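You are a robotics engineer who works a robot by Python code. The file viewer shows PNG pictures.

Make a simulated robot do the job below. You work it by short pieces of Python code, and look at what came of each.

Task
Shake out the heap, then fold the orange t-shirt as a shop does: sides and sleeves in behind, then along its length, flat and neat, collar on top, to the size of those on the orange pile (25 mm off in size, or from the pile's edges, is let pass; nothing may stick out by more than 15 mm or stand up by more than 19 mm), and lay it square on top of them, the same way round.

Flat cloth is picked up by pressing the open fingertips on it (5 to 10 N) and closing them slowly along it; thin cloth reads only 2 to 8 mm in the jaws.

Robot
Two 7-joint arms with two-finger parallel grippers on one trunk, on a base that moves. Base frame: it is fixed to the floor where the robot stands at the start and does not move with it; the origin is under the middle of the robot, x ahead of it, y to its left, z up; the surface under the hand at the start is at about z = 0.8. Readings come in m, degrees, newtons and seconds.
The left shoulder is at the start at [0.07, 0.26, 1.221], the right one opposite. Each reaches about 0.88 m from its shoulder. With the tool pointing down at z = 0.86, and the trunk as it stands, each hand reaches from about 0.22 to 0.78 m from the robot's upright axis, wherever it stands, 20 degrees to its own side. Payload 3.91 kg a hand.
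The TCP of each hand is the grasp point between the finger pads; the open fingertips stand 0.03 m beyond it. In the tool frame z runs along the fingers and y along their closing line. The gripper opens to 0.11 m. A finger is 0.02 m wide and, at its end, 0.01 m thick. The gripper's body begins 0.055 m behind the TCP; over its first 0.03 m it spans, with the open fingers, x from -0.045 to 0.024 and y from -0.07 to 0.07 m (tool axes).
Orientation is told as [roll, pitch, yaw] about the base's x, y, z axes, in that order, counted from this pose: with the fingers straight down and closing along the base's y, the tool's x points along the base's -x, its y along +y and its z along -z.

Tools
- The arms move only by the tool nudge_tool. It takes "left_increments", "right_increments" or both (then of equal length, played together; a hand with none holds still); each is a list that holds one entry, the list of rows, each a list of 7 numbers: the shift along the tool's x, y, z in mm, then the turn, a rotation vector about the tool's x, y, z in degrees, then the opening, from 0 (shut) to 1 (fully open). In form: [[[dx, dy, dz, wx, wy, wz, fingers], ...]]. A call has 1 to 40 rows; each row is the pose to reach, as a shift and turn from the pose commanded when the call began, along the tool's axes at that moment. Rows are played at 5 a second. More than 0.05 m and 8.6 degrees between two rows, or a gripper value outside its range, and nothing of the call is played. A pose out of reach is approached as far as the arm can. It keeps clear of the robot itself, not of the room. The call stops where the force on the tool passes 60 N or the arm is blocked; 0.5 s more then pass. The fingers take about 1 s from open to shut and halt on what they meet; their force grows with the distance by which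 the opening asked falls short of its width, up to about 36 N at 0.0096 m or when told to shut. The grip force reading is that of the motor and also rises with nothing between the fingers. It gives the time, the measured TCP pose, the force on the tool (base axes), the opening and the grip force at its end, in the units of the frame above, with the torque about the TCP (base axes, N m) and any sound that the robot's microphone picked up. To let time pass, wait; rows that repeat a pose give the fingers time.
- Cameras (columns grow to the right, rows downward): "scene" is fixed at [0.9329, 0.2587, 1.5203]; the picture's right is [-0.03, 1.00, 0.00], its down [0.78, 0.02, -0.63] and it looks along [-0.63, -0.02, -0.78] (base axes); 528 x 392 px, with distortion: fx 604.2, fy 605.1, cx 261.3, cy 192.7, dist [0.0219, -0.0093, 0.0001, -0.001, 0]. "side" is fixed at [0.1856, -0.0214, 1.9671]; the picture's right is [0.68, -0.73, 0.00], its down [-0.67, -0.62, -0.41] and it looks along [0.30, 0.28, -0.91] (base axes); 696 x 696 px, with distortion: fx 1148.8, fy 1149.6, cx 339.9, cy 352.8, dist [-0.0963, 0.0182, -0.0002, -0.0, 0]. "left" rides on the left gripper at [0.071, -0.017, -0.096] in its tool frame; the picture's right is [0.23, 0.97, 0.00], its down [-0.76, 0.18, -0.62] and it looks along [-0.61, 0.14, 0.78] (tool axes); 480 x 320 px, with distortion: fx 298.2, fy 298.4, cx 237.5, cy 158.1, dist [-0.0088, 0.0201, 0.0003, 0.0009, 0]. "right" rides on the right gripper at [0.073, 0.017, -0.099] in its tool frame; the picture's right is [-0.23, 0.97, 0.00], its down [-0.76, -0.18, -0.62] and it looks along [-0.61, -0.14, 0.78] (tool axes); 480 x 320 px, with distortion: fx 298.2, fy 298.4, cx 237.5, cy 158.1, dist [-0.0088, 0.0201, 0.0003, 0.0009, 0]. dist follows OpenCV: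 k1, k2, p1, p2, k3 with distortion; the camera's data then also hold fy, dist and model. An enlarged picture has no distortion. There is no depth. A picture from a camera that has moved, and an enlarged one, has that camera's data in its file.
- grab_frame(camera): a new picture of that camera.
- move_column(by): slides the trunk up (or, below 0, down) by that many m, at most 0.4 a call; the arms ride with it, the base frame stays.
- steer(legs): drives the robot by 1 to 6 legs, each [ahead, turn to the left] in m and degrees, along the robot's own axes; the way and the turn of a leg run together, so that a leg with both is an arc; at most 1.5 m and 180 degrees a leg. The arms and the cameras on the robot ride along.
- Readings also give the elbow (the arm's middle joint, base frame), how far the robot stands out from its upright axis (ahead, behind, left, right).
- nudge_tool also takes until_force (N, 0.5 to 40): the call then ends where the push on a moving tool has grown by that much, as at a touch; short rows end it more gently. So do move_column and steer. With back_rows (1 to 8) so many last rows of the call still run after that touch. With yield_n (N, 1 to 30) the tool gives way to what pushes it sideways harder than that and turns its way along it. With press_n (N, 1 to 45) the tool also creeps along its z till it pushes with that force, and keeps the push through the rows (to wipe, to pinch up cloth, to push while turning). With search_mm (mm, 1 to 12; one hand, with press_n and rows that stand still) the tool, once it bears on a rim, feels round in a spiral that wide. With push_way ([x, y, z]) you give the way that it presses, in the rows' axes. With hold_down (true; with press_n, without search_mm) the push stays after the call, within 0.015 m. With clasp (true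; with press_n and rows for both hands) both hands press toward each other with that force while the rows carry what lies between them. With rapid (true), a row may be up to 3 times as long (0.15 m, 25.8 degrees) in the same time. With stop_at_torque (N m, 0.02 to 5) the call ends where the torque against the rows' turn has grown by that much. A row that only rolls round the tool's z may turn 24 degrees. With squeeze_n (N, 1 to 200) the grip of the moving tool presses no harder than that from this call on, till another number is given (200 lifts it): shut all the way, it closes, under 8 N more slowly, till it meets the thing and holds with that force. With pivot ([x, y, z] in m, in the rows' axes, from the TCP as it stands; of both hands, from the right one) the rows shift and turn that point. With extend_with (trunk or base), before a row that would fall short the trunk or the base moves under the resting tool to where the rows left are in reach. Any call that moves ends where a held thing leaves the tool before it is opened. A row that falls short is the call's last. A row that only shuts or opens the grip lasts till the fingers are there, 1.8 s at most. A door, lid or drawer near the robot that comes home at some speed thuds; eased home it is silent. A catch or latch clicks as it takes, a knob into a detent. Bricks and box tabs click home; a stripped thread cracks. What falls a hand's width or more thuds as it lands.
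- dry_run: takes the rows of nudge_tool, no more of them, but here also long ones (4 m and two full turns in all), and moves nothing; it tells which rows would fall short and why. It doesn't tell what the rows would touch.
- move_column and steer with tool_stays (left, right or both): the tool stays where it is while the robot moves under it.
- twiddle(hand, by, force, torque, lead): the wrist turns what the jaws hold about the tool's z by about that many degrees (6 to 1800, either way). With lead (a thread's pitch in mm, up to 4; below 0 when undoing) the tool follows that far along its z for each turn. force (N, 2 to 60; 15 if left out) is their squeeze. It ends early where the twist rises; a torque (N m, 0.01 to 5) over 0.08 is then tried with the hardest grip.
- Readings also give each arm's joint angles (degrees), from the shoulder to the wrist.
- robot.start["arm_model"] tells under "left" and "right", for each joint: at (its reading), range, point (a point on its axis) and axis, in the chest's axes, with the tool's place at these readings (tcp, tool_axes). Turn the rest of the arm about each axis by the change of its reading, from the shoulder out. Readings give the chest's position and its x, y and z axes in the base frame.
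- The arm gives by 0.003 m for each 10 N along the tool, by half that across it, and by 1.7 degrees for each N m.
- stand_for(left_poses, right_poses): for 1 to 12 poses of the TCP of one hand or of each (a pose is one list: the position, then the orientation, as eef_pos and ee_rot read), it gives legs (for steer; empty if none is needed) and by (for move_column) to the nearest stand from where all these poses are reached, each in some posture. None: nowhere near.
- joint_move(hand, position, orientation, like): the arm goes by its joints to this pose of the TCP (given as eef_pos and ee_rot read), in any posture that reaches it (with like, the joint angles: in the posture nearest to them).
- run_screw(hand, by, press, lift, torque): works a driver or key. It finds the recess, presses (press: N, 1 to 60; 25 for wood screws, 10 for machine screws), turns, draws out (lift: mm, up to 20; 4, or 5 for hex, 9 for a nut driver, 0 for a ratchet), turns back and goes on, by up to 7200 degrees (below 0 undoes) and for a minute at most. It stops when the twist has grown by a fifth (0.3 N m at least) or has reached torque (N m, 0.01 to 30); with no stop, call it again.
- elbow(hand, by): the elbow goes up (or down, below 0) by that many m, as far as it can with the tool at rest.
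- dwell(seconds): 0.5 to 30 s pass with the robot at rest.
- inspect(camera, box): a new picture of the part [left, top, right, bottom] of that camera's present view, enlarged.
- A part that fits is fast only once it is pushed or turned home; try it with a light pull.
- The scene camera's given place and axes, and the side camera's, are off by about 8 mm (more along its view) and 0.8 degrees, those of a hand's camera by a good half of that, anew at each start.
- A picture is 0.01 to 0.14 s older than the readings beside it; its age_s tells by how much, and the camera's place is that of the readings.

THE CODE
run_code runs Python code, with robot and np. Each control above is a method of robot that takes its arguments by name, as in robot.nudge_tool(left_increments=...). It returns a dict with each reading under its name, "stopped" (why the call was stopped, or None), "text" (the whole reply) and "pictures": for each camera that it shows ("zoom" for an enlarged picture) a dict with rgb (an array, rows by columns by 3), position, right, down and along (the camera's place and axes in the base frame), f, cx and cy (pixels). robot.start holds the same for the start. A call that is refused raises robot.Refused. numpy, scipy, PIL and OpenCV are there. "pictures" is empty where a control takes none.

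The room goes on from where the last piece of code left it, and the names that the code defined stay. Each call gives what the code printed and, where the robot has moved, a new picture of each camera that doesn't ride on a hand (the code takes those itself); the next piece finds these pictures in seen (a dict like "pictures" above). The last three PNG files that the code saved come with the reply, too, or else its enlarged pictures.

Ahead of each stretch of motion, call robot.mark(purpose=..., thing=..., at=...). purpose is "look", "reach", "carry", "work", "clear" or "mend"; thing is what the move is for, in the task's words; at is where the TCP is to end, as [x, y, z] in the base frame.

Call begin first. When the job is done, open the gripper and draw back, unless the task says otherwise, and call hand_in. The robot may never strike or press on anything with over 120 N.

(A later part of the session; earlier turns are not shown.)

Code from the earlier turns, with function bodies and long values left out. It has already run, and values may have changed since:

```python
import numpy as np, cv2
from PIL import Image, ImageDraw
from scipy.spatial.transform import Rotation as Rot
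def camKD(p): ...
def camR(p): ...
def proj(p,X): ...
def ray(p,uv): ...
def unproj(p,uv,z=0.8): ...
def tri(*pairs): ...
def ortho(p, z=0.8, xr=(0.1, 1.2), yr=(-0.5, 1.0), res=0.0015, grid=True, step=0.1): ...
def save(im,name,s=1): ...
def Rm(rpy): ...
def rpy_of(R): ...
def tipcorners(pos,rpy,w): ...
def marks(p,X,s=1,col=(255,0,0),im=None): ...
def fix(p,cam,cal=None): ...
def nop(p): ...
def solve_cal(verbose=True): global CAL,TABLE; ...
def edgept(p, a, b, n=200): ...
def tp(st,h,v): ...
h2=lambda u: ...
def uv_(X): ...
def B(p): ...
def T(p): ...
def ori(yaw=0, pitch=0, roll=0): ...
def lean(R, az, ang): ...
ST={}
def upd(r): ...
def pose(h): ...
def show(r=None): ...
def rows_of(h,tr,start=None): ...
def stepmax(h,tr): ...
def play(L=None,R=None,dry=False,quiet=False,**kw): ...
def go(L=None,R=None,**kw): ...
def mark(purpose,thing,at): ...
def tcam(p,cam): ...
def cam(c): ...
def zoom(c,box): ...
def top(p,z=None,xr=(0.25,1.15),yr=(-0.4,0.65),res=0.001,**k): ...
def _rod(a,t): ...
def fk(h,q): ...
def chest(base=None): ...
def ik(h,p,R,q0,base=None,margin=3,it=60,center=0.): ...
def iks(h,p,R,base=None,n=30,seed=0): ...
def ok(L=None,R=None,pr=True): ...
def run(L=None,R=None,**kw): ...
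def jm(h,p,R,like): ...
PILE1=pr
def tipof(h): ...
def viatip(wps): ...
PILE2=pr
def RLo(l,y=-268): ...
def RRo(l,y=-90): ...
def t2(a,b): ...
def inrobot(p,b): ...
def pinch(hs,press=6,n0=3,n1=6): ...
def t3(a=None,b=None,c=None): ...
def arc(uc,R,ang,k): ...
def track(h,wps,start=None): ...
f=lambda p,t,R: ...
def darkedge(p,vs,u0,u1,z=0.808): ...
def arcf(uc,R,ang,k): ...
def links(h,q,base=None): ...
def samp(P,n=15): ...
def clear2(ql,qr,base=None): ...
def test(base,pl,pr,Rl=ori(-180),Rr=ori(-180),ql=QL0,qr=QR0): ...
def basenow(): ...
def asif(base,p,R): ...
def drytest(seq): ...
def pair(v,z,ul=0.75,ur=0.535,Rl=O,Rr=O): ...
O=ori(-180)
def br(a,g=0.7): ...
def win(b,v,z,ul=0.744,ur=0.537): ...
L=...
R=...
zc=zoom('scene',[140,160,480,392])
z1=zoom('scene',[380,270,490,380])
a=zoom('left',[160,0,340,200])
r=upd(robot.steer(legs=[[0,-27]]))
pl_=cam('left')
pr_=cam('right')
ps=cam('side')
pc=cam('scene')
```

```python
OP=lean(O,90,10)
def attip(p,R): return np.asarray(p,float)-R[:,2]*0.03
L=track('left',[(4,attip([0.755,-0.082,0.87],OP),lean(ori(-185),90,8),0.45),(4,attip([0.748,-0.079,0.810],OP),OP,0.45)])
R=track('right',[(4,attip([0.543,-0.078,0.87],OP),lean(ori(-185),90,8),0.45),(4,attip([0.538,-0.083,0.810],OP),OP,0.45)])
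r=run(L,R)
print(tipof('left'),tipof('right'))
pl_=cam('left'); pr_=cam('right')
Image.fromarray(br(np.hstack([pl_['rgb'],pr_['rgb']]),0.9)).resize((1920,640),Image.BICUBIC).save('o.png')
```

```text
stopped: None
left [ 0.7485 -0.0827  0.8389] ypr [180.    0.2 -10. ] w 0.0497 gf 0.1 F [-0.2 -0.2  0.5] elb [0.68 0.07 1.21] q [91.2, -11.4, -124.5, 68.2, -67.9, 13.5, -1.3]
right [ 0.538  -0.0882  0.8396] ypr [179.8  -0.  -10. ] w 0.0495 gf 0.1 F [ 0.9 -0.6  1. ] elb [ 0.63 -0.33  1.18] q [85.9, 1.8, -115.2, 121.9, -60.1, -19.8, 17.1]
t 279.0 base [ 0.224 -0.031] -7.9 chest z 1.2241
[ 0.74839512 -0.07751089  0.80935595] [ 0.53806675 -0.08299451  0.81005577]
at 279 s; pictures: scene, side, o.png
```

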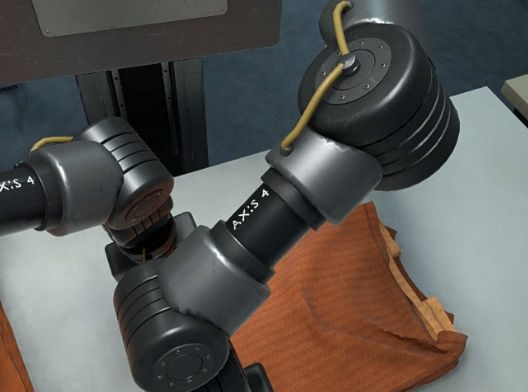

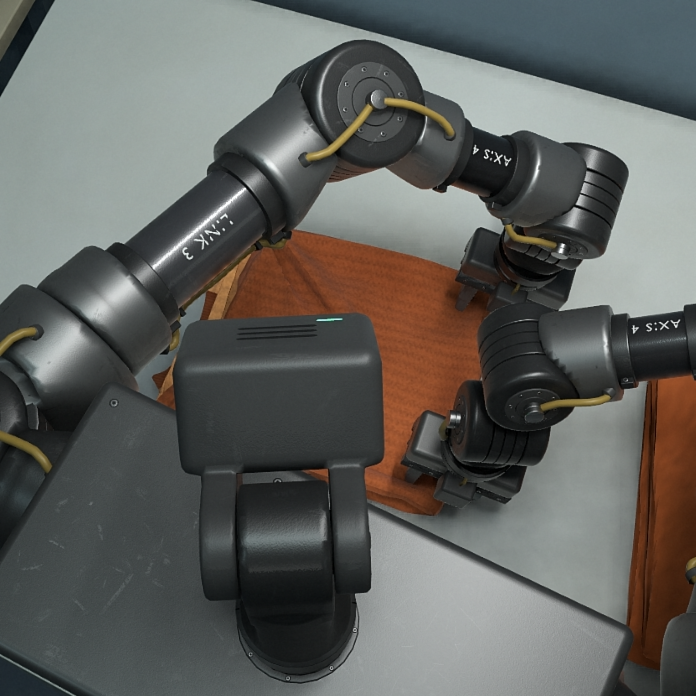

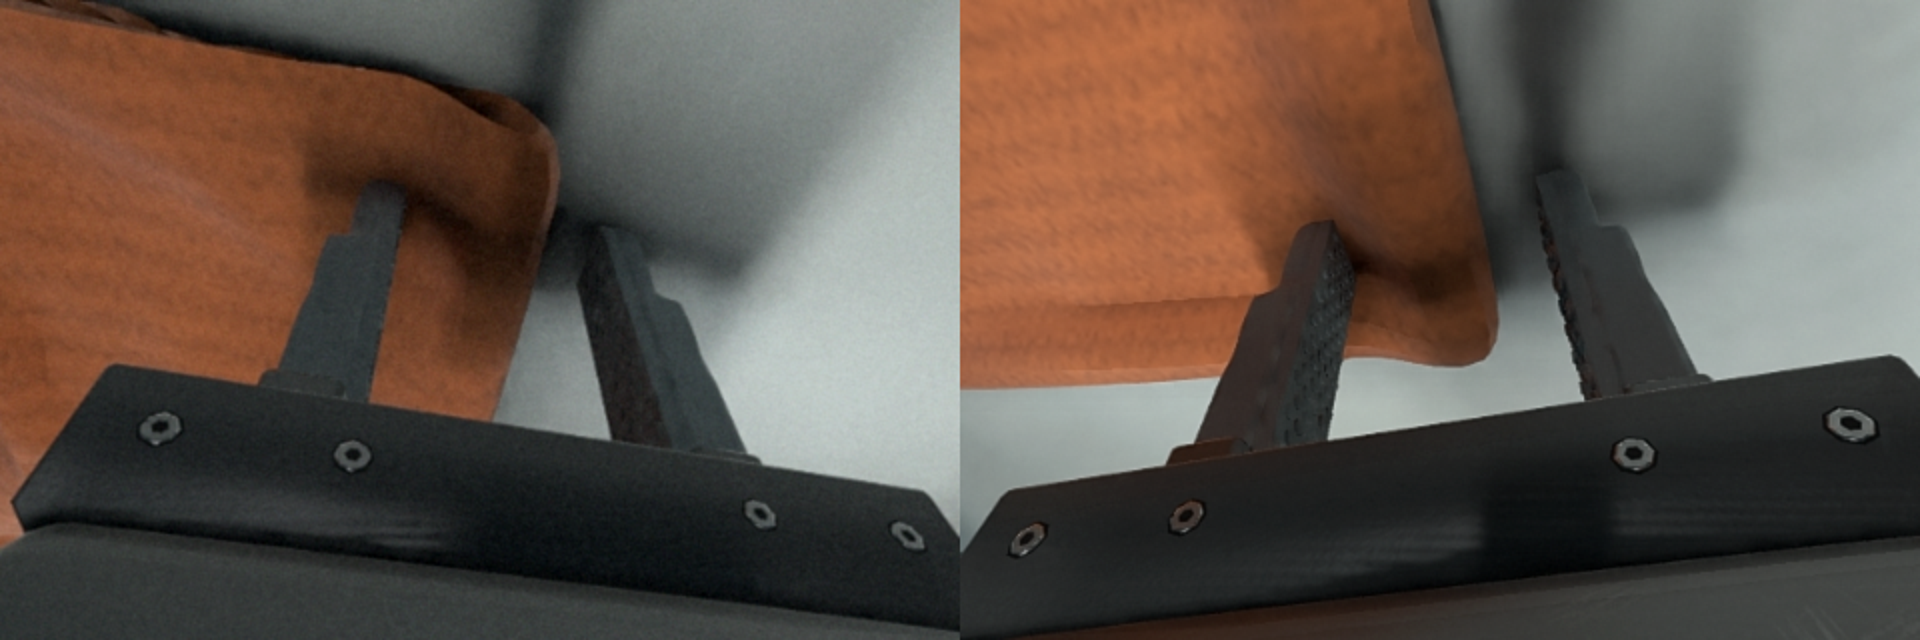

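```python
r=pinch(['left','right'],press=6)
print(tipof('left'),tipof('right'))
a=zoom('left',[120,0,360,180]); b=zoom('right',[120,0,360,180])
Image.fromarray(br(np.hstack([a['rgb'],b['rgb']]),0.8)).resize((1920,640),Image.BICUBIC).save('o.png')
```

```text
stopped: None
left [ 0.749  -0.0816  0.8395] ypr [-179.6   -0.3  -10. ] w 0.0076 gf 27.8 F [0.  0.8 5. ] elb [0.68 0.07 1.21] q [91.1, -11.2, -124.2, 68.5, -68.1, 12.9, -0.9]
right [ 0.537  -0.0867  0.8411] ypr [179.9  -0.2 -10.3] w 0.0079 gf 26.3 F [0.6 1.1 8.5] elb [ 0.63 -0.33  1.18] q [85.9, 1.8, -115.0, 122.1, -60.2, -20.0, 17.3]
t 283.5 base [ 0.224 -0.031] -7.9 chest z 1.2241
[ 0.74911096 -0.07641663  0.80995617] [ 0.53707393 -0.08136084  0.81158363]
at 284 s; pictures: scene, side, o.png
```

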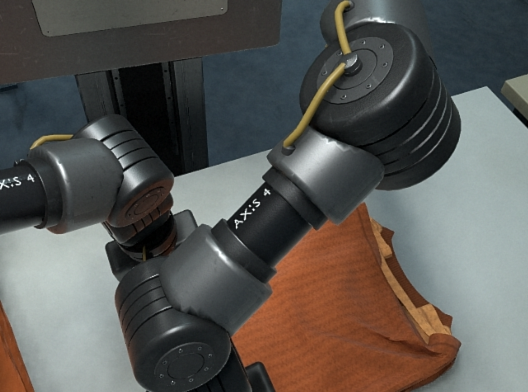

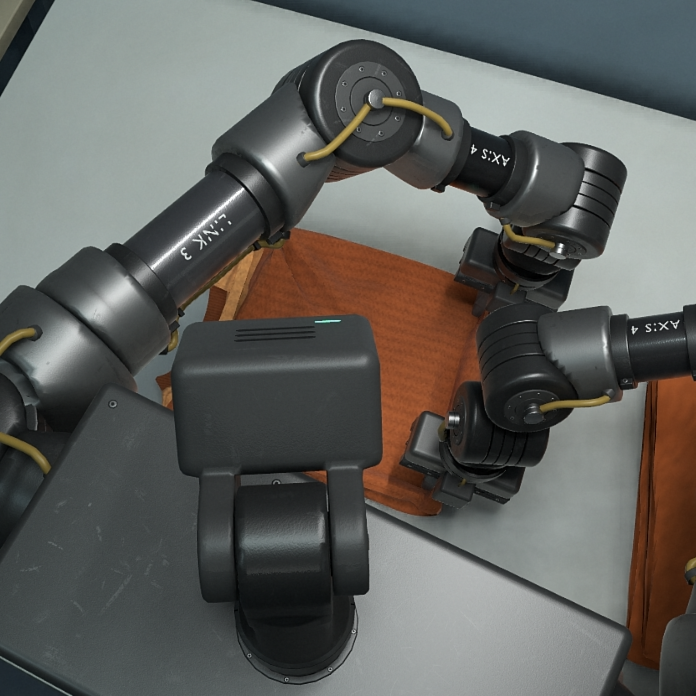

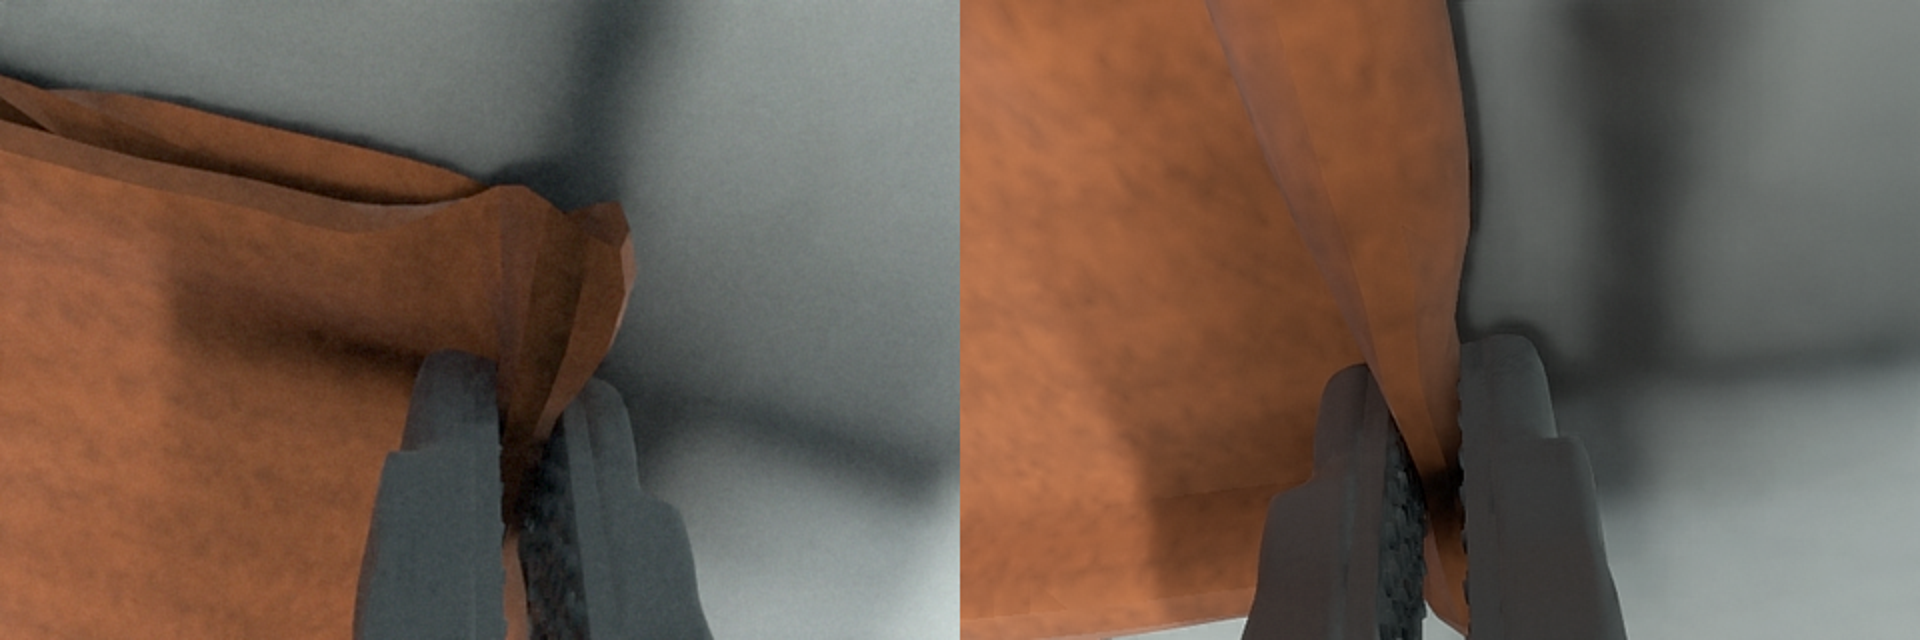

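```python
L=track('left',[(4,attip([0.748,-0.072,0.89],OP),lean(O,90,12),0),(5,attip([0.745,-0.035,1.05],O),lean(O,90,6),0),(5,attip([0.74,-0.01,1.20],O),O,0)])
R=track('right',[(4,attip([0.536,-0.075,0.89],OP),lean(O,90,12),0),(5,attip([0.533,-0.037,1.05],O),lean(O,90,6),0),(5,attip([0.528,-0.01,1.20],O),O,0)])
mark('carry','folded orange t-shirt',[0.74,-0.01,1.23])
r=run(L,R)
pl_=cam('left'); pr_=cam('right')
Image.fromarray(br(np.hstack([pl_['rgb'],pr_['rgb']]),0.9)).resize((1920,640),Image.BICUBIC).save('o.png')
```

```text
stopped: None
left [ 0.7415 -0.0121  1.2278] ypr [179.9   0.2  -0.1] w 0.0074 gf 28.4 F [-0.6 -0.4 -0.6] elb [0.59 0.2  1.5 ] q [139.2, 6.2, -119.7, 88.7, -68.9, 49.4, -3.5]
right [ 0.5292 -0.0096  1.2266] ypr [180.    0.4   0.2] w 0.007 gf 23.2 F [ 1.1 -0.7 -0.4] elb [ 0.5  -0.26  1.51] q [139.2, -5.8, -85.3, 107.7, -69.3, 45.7, 26.3]
t 287.8 base [ 0.224 -0.031] -7.9 chest z 1.223
at 288 s; pictures: scene, side, o.png
```

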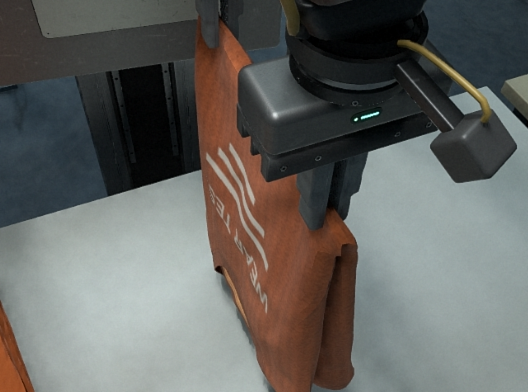

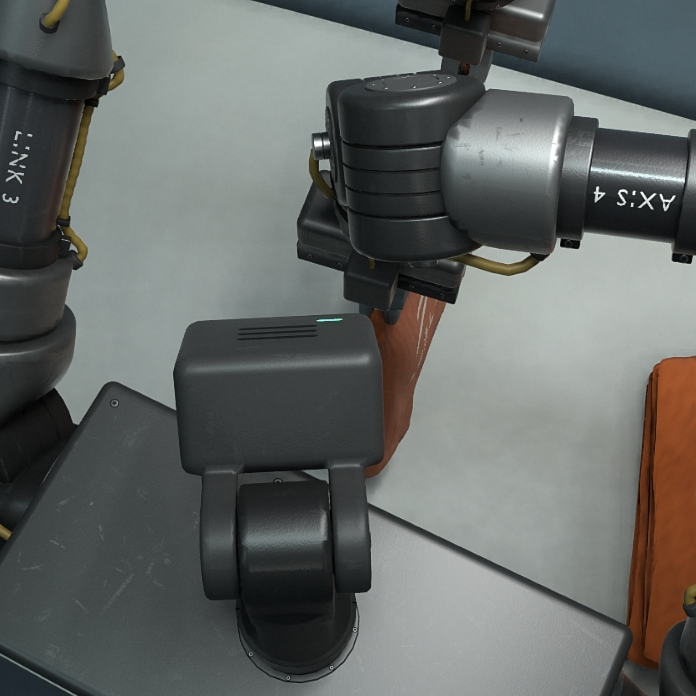

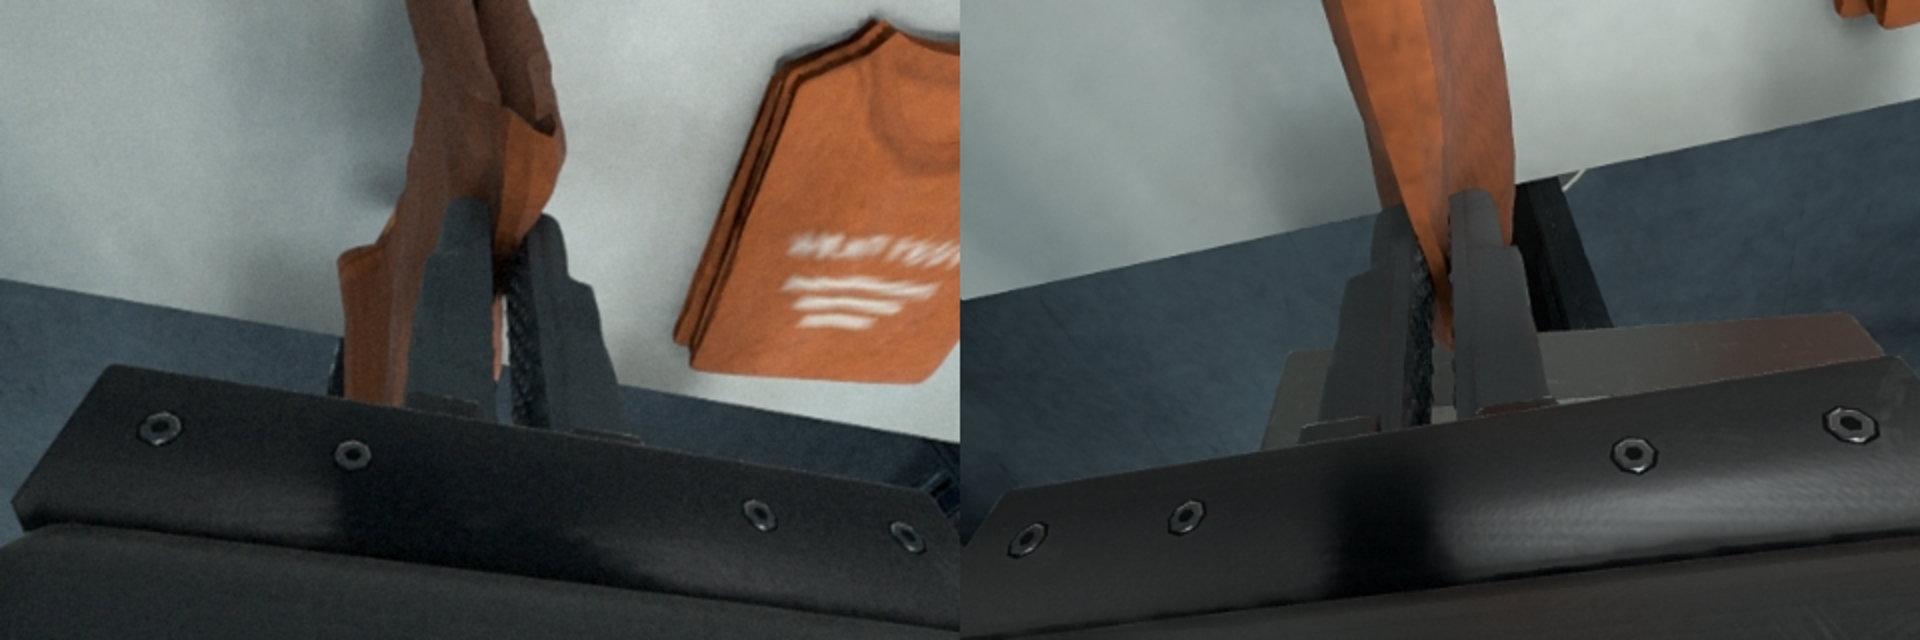

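```python
pc=cam('scene')
print('cart scene',unproj(pc,(15,85),0.0),unproj(pc,(5,55),0.0))
print('cart left',unproj(pl_,(880/2,480/2),0.0),unproj(pl_,(880/2,480/2),0.3),unproj(pl_,(880/2,480/2),0.6))
a=zoom('left',[400,190,480,260]); save(br(a['rgb'],0.6),'z1.png',1.5)
z1=zoom('scene',[160,200,400,392]); save(br(z1['rgb'],0.8),'z2.png',2)
PILE4=pl_
ims=[np.asarray(top(p,z=0.848,xr=(0.38,0.84),yr=(-0.64,-0.22),res=0.0007,step=0.05)) for p in (PILE1,PILE2,PILE4)]
Image.fromarray(np.hstack(ims)).save('t.png')
```

```text
cart scene [[-0.99412544 -0.3017309   0.        ]] [[-1.18641019 -0.31079122  0.        ]]
cart left [[-0.63043164 -1.83050881  0.        ]] [[-0.30436515 -1.41622215  0.3       ]] [[ 0.02170135 -1.00193549  0.6       ]]
at 289 s; pictures: z1.png, z2.png, t.png
```

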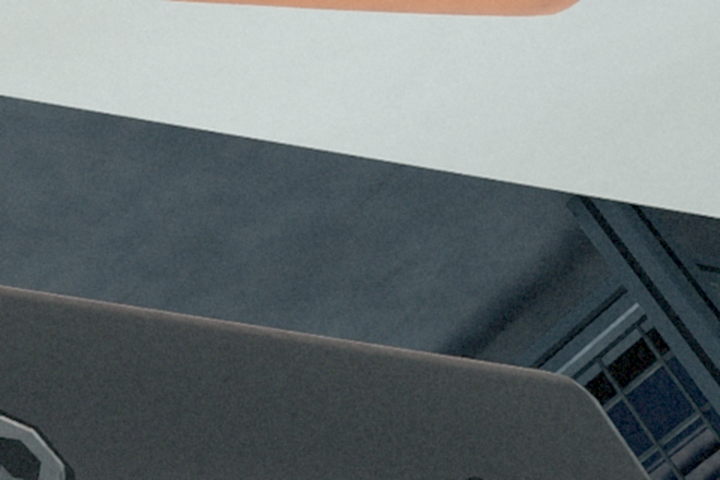

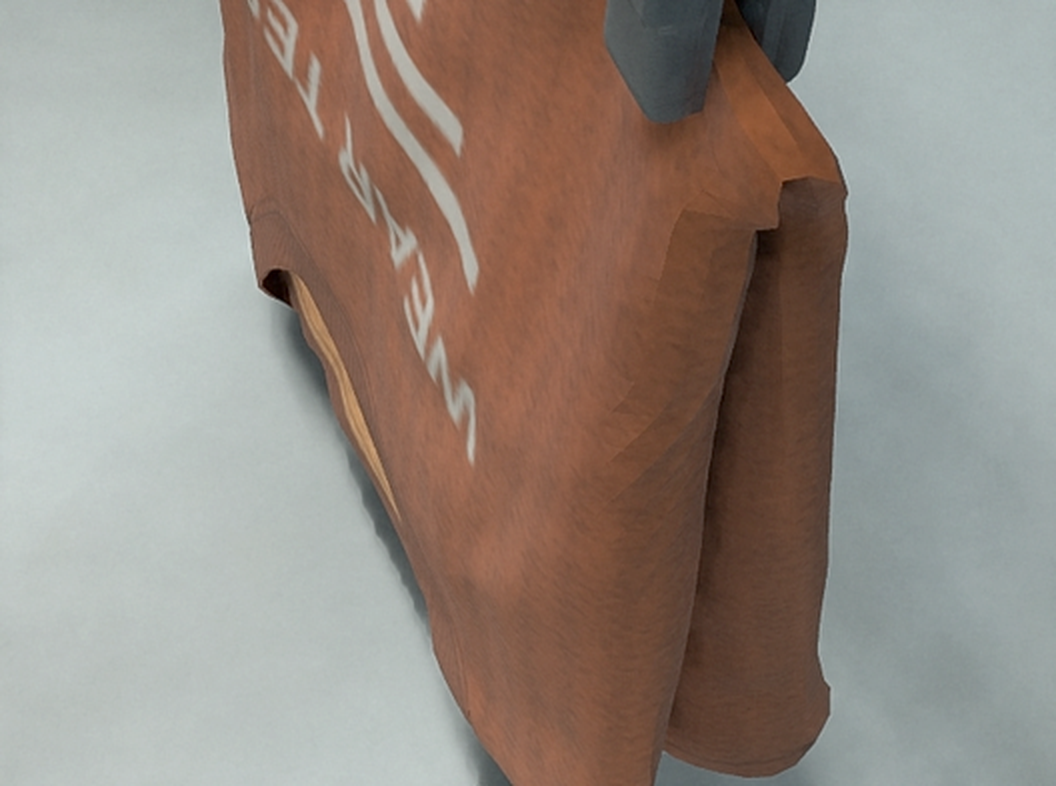

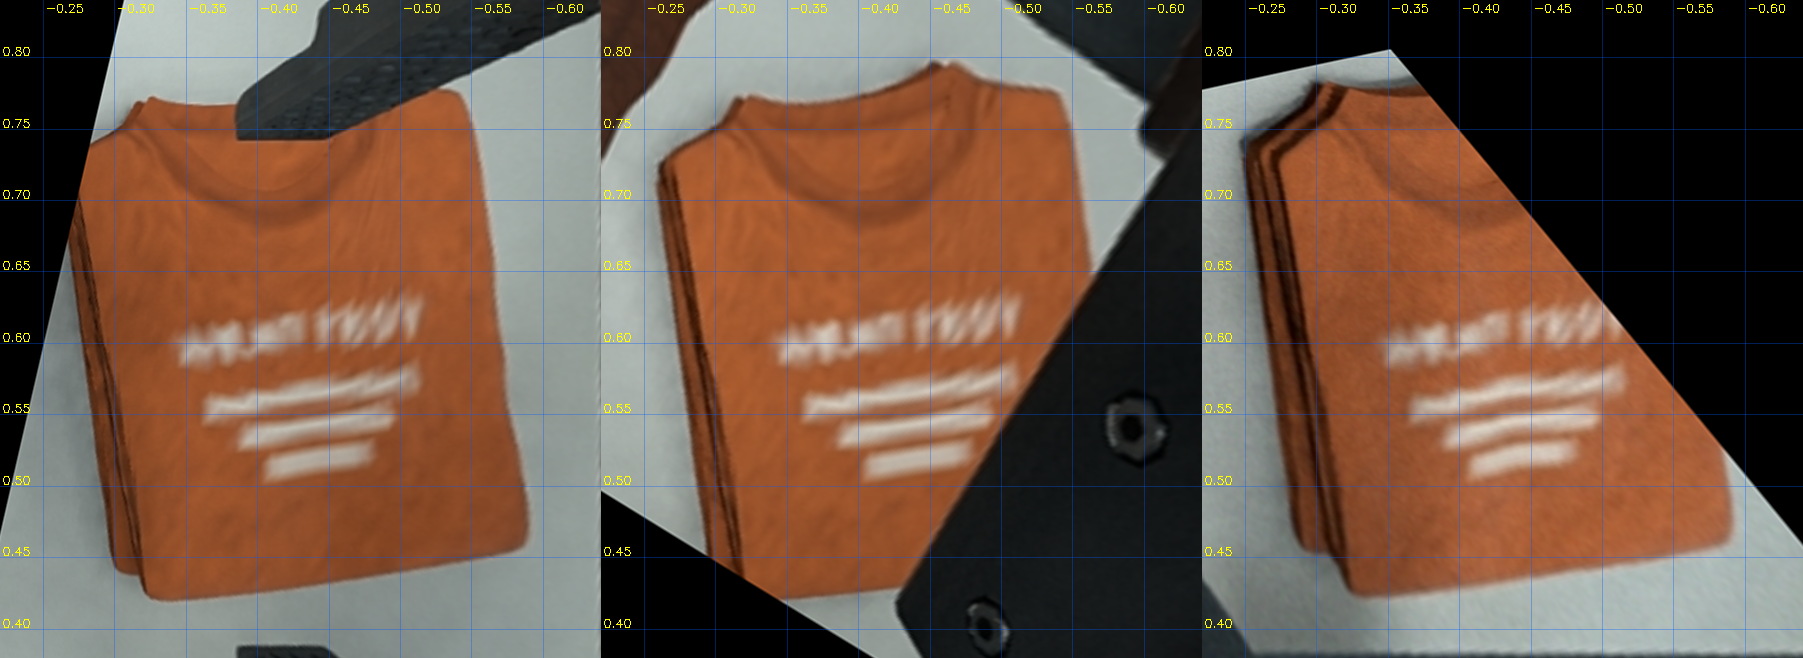

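```python
AZ=8.6; F0=np.array([0.441,-0.453,0.848]); ea=np.array([np.cos(np.radians(AZ)),np.sin(np.radians(AZ)),0]); eb=np.array([-ea[1],ea[0],0]); ez=np.array([0,0,1.])
HW=0.106
def lay(a,h,ln,b=0.):
    Q=lean(ori(-90+AZ),AZ,ln)
    return [(attip(F0+a*ea+(b+s*HW)*eb+h*ez,Q),Q) for s in (1,-1)]
LP=[(0.385,0.36,8),(0.345,0.305,10),(0.295,0.275,12),(0.225,0.232,16),(0.145,0.16,22),(0.09,0.10,27),(0.055,0.055,32),(0.022,0.024,36),(-0.005,0.05,36),(-0.01,0.12,25)]
for b in [(0.10,-0.40,0),(0.06,-0.40,0),(0.03,-0.40,0),(0.06,-0.33,-8),(0.08,-0.28,-15),(0.05,-0.47,8),(0.08,-0.34,-10)]:
    print(b,drytest([(b,*lay(*p)) for p in LP])[:420])
```

```text
(0.1, -0.4, 0) left hand would fall short: row 1, 8, 9, 10 (row 1: joint 3 at its end (1 is at the shoulder); short by 0.043 m and 20.0 degrees; no clear posture reaches the last pose from here; it does with the base -0.1 m ahead and 0.0 to the left and the trunk moved by 0.15; with extend_with the robot looks for a place from which the rows are in reach)
right hand would fall short: row 1, 2, 7, 8, 9, 10 (row 1: joint 3 at its end
(0.06, -0.4, 0) left hand would fall short: row 1, 2, 8, 9, 10 (row 1: joint 3 at its end (1 is at the shoulder); short by 0.086 m and 33.0 degrees; the last pose is in reach with the trunk moved by 0.15 m; with extend_with the robot looks for a place from which the rows are in reach)
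right hand would fall short: row 1, 2, 9, 10 (row 1: the arm would meet the other arm; short by 0.252 m and 45.0 degrees; the last pose is in reach wi
(0.03, -0.4, 0) left hand would fall short: row 1, 2, 9 (row 1: the arm would meet the other arm; short by 0.13 m and 44.0 degrees; the last pose is in reach with the trunk moved by 0.15 m; with extend_with the robot looks for a place from which the rows are in reach)
right hand would fall short: row 1, 2, 3, 9, 10 (row 1: the arm would meet the other arm; short by 0.267 m and 45.0 degrees; the last pose is in reach with the trunk m
(0.06, -0.33, -8) left hand would fall short: row 1, 2, 3, 8, 9, 10 (row 1: joint 3 at its end (1 is at the shoulder); short by 0.071 m and 31.0 degrees; the last pose is in reach with the trunk moved by 0.15 m; with extend_with the robot looks for a place from which the rows are in reach)
right hand would fall short: row 1, 2, 3, 9, 10 (row 1: the arm would meet the robot's body; short by 0.167 m and 33.0 degrees; the last pose is in
(0.08, -0.28, -15) left hand would fall short: row 1, 8, 9, 10 (row 1: joint 3 at its end (1 is at the shoulder); short by 0.04 m and 19.0 degrees; no clear posture reaches the last pose from here; it does with the base -0.1 m ahead and 0.0 to the left and the trunk moved by 0.15; with extend_with the robot looks for a place from which the rows are in reach)
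right hand would fall short: row 1, 2, 3 (row 1: the arm would meet the other 
(0.05, -0.47, 8) left hand would fall short: row 1, 2, 9 (row 1: joint 3 at its end (1 is at the shoulder); short by 0.12 m and 38.0 degrees; the last pose is in reach with the trunk moved by 0.15 m; with extend_with the robot looks for a place from which the rows are in reach)
right hand would fall short: row 1, 2, 9, 10 (row 1: the arm would meet the other arm; short by 0.28 m and 46.0 degrees; the last pose is in reach with the tr
(0.08, -0.34, -10) left hand would fall short: row 1, 8, 9, 10 (row 1: joint 3 at its end (1 is at the shoulder); short by 0.041 m and 19.0 degrees; no clear posture reaches the last pose from here; it does with the base -0.1 m ahead and 0.0 to the left and the trunk moved by 0.15; with extend_with the robot looks for a place from which the rows are in reach)
right hand would fall short: row 1, 2, 3, 9, 10 (row 1: the arm would meet th
at 289 s; pictures: scene, side
```

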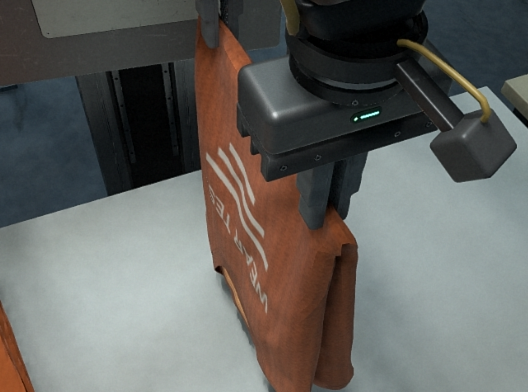

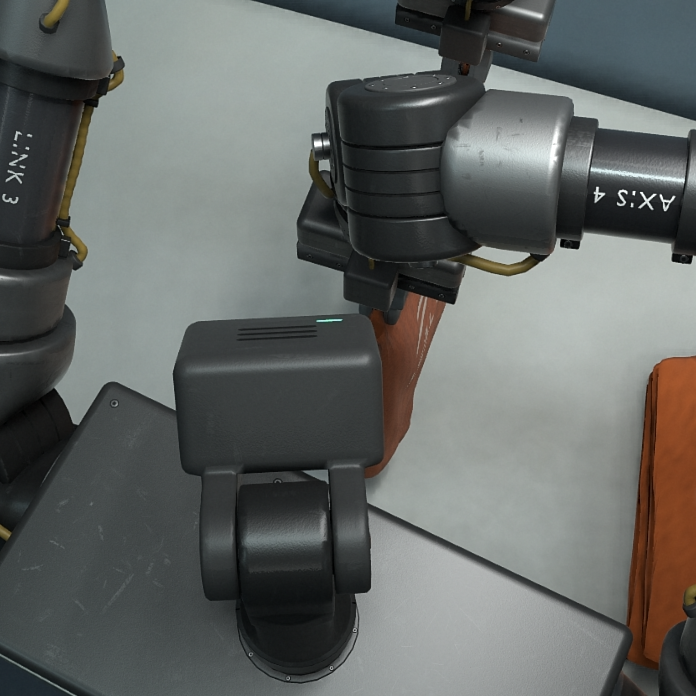

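```python
def asif(base,p,R):
    n=basenow(); Q=Rot.from_euler('z',n[2]-base[2],degrees=True).as_matrix()
    dz=base[3]-ST['chest position'][2] if len(base)>3 else 0
    return Q@(np.asarray(p,float)-[base[0],base[1],0])+[n[0],n[1],-dz],Q@R
import re
def brief(t): return ' / '.join(re.sub(r'; (no clear|the last|another|with ext).*','',l) for l in t.split('\n'))
for l0,l1 in ((35,35),(40,32),(30,30)):
  LP=[(0.2,0.36,l0),(0.37,0.36,l0),(0.33,0.305,l0),(0.285,0.275,l0),(0.22,0.232,l0),(0.145,0.16,l0),(0.09,0.10,l1),(0.055,0.055,l1),(0.022,0.024,l1),(0.0,0.05,l1),(0.0,0.12,20)]
  for b in [(0.06,-0.42,2,1.32),(0.03,-0.42,2,1.32),(0.08,-0.40,0,1.36),(0.06,-0.34,-8,1.32)]:
    print(l0,l1,b,brief(drytest([(b,*lay(*p)) for p in LP])))
```

```text
35 35 (0.06, -0.42, 2, 1.32) left hand would fall short: row 9, 10 (row 9: joint 2, 5 at its end (1 is at the shoulder); short by 0.011 m and 0.0 degrees / right hand would fall short: row 10 (row 10: joint 3, 5 at its end (1 is at the shoulder); short by 0.013 m and 1.0 degrees
35 35 (0.03, -0.42, 2, 1.32) every row is in reach
35 35 (0.08, -0.4, 0, 1.36) left hand would fall short: row 9, 10, 11 (row 9: joint 2, 5 at its end (1 is at the shoulder); short by 0.035 m and 0.0 degrees / right hand would fall short: row 10 (row 10: joint 3, 5 at its end (1 is at the shoulder); short by 0.017 m and 0.0 degrees
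35 35 (0.06, -0.34, -8, 1.32) left hand would fall short: row 9, 10 (row 9: joint 2, 5 at its end (1 is at the shoulder); short by 0.035 m and 1.0 degrees
40 32 (0.06, -0.42, 2, 1.32) left hand would fall short: row 10 (row 10: joint 2, 5 at its end (1 is at the shoulder); short by 0.017 m and 0.0 degrees
40 32 (0.03, -0.42, 2, 1.32) every row is in reach
40 32 (0.08, -0.4, 0, 1.36) left hand would fall short: row 10 (row 10: joint 2, 5 at its end (1 is at the shoulder); short by 0.035 m and 0.0 degrees
40 32 (0.06, -0.34, -8, 1.32) left hand would fall short: row 10 (row 10: joint 2, 5 at its end (1 is at the shoulder); short by 0.036 m and 1.0 degrees
30 30 (0.06, -0.42, 2, 1.32) every row is in reach
30 30 (0.03, -0.42, 2, 1.32) every row is in reach
30 30 (0.08, -0.4, 0, 1.36) left hand would fall short: row 10 (row 10: joint 2, 5 at its end (1 is at the shoulder); short by 0.02 m and 0.0 degrees
30 30 (0.06, -0.34, -8, 1.32) left hand would fall short: row 10 (row 10: joint 2, 5 at its end (1 is at the shoulder); short by 0.021 m and 0.0 degrees
at 289 s; pictures: scene, side
```

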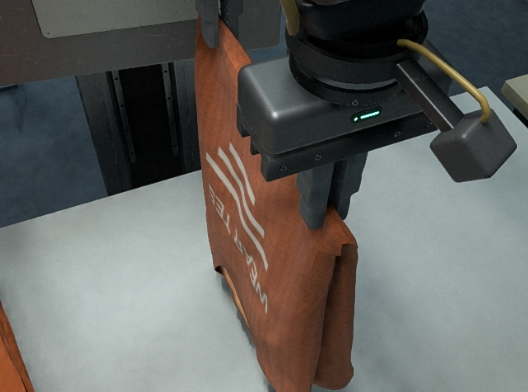

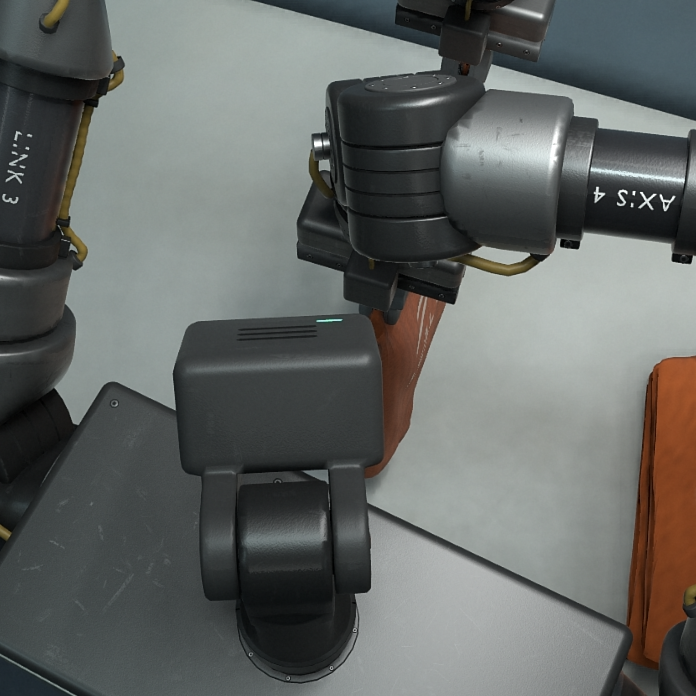

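```python
c0=(tipof('left')+tipof('right'))/2; c1=np.array([0.70,-0.095,1.20]); print(c0,np.linalg.norm(tipof('left')-tipof('right')))
TURN=180-90+AZ-(2+7.9)
Lw=[];Rw=[]
for k,(n,f) in enumerate([(3,0.15),(3,0.38),(3,0.62),(3,0.85),(3,1.0)]):
    an=TURN*f; c=c0+(c1-c0)*f; Q=lean(ori(-180+an),-90+an,20*f); d=np.array([np.cos(np.radians(an)),np.sin(np.radians(an)),0])*HW
    Lw.append((n,attip(c+d,Q),Q,0)); Rw.append((n,attip(c-d,Q),Q,0))
L=track('left',Lw); R=track('right',Rw)
print(len(L),len(R),[round(np.linalg.norm(a[0]-b[0]),4) for a,b in zip(L,R)])
mark('carry','folded orange t-shirt',lay(0.022,0.024,35)[0][0])
r=run(L,R)
pl_=cam('left'); pr_=cam('right')
Image.fromarray(br(np.hstack([pl_['rgb'],pr_['rgb']]),0.9)).resize((1920,640),Image.BICUBIC).save('o.png')
```

```text
[ 0.63516495 -0.01083308  1.19720057] 0.21244886640233063
15 15 [np.float64(0.2133), np.float64(0.2129), np.float64(0.212), np.float64(0.211), np.float64(0.2109), np.float64(0.212), np.float64(0.2123), np.float64(0.2121), np.float64(0.212), np.float64(0.2114), np.float64(0.2113), np.float64(0.212), np.float64(0.2128), np.float64(0.2131), np.float64(0.212)]
stopped: None
left [0.6929 0.0118 1.2278] ypr [-91.5   0.3  19.9] w 0.007 gf 26.5 F [-0.5 -0.6 -0.3] elb [0.56 0.25 1.52] q [143.4, 14.8, -107.4, 116.8, -69.8, 25.6, 107.3]
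right [ 0.6887 -0.1999  1.2286] ypr [-91.1   0.2  20.2] w 0.0067 gf 21.5 F [ 0.7  0.  -0.3] elb [ 0.48 -0.41  1.51] q [142.7, 16.1, -110.6, 113.1, -65.3, 24.2, -89.4]
t 292.6 base [ 0.224 -0.031] -7.9 chest z 1.2228
at 293 s; pictures: scene, side, o.png
```

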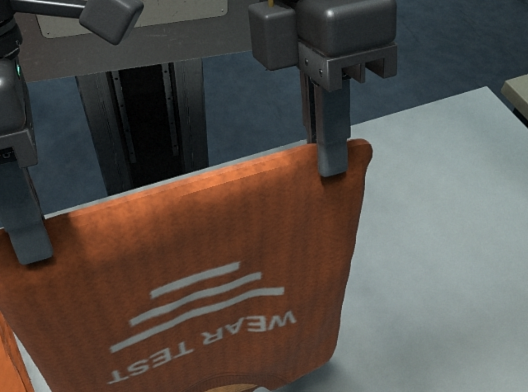

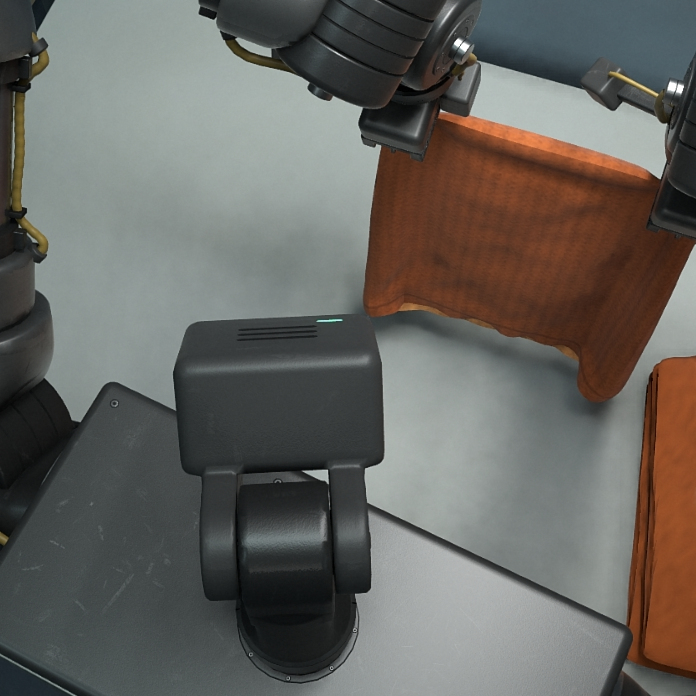

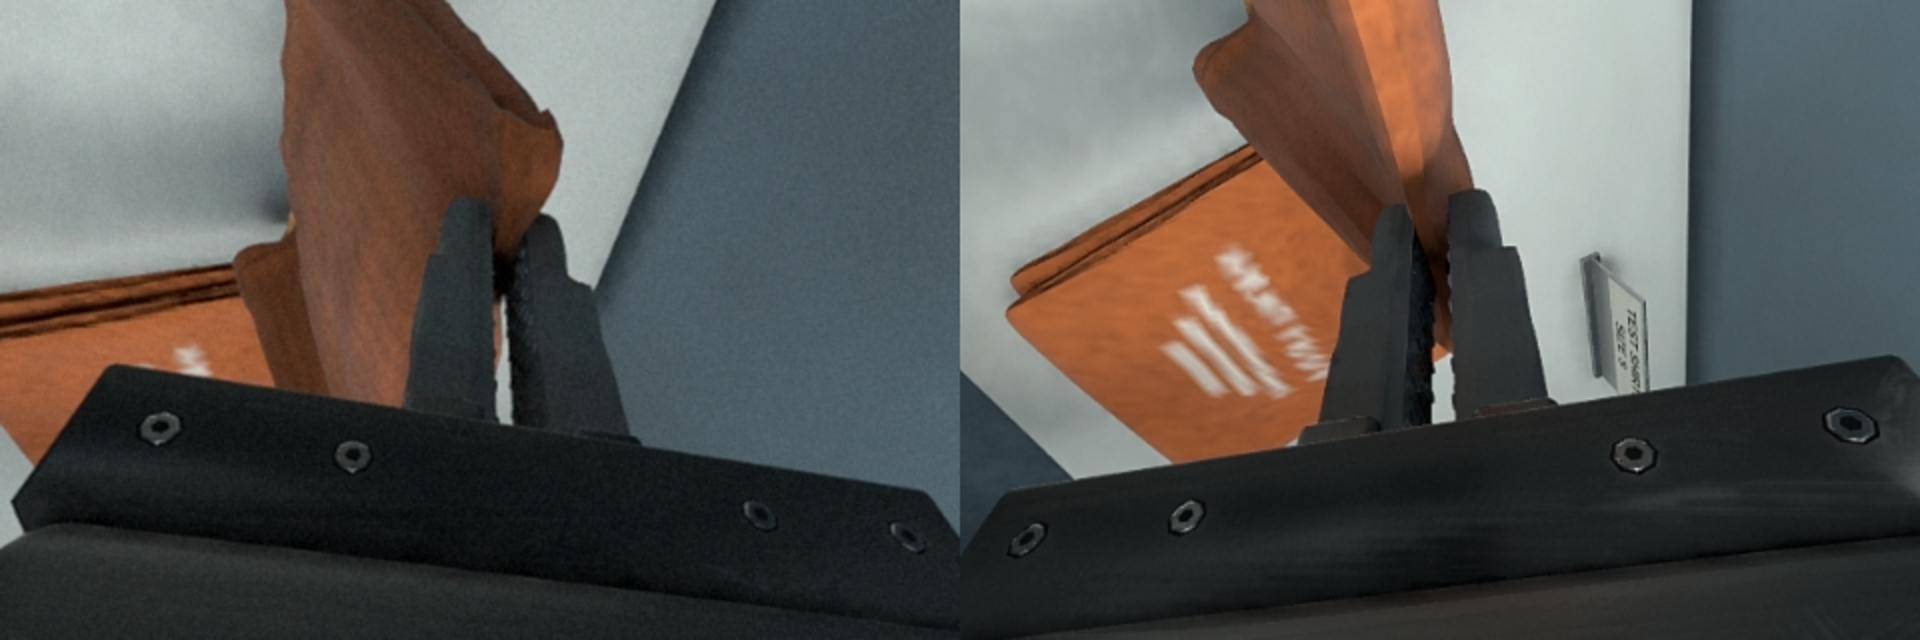

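```python
z2=zoom('side',[350,200,650,420]); save(br(z2['rgb'],0.8),'z2.png',1.6)
z1=zoom('scene',[120,290,360,392]); save(br(z1['rgb'],0.8),'z1.png',2)
ps=cam('side'); pc=cam('scene')
print('hem right corner',tri((ps,(597,402)),(pr_,((1196-960)/2,65/2)),(pl_,(236/2,260/2))))
print('tips',tipof('left'),tipof('right'))
# front face in its own plane
def onplane(p,uv,u0):
    X=unproj(p,uv,0.8)[0]; o=np.array(p['position']); t=(u0-o[0])/(X[0]-o[0]); return (o+t*(X-o)).round(3)
for u0 in (0.71,0.73): print(u0,'shoulder L',onplane(pc,(331,357),u0),'collar tip L',onplane(pc,(268,390),u0),'fold L',onplane(pc,(370,142),u0))
```

```text
hem right corner (array([ 0.643977  , -0.2059981 ,  0.89936971]), [0.007401948558436318, 0.009557956489859038, 0.0037954197911832374])
tips [0.70309477 0.01136082 1.19959174] [ 0.69906547 -0.20019865  1.20044538]
0.71 shoulder L [0.71  0.059 0.833] collar tip L [ 0.71  -0.024  0.808] fold L [0.71  0.042 1.219]
0.73 shoulder L [0.73  0.042 0.89 ] collar tip L [ 0.73  -0.034  0.867] fold L [0.73  0.027 1.244]
at 294 s; pictures: z2.png, z1.png
```

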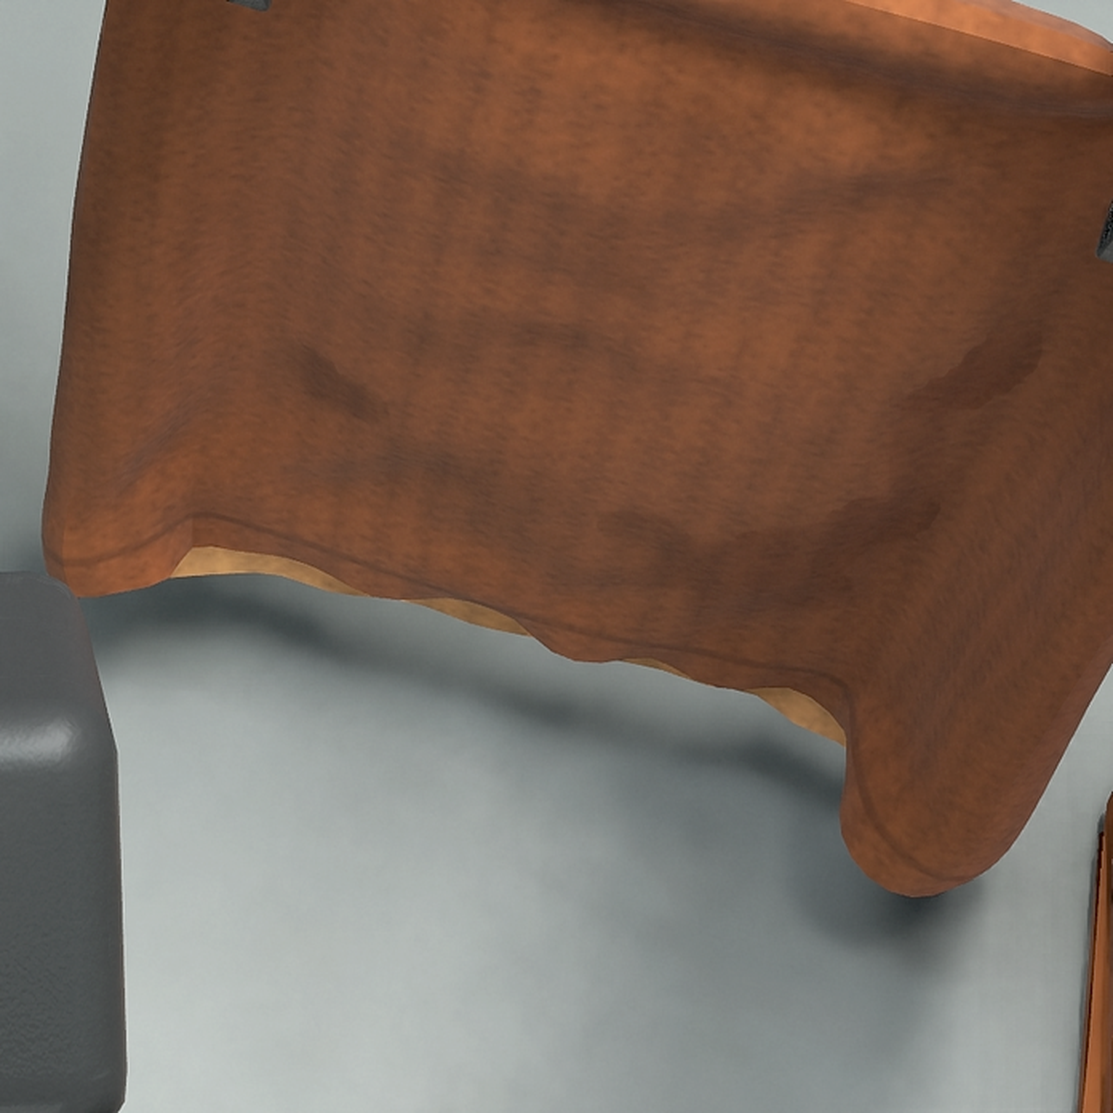

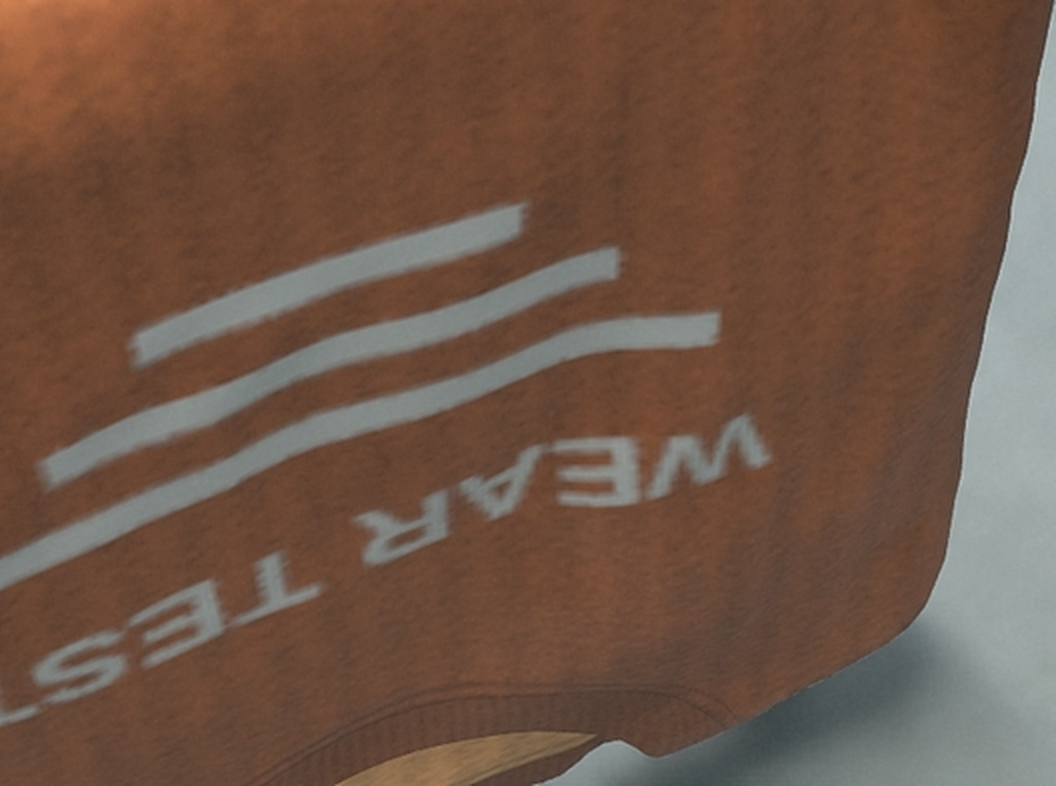

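```python
ims=[np.asarray(top(p,z=0.895,xr=(0.58,0.80),yr=(-0.30,0.10),res=0.0005,step=0.02)) for p in (z2,pl_,pr_)]
Image.fromarray(br(np.vstack(ims),0.8)).save('t.png')
a=zoom('left',[90,80,210,200]); b=zoom('right',[100,0,240,140])
Image.fromarray(br(np.hstack([a['rgb'],b['rgb']]),0.7)).resize((1920,640),Image.BICUBIC).save('o.png')
```

```text
at 294 s; pictures: t.png, o.png
```

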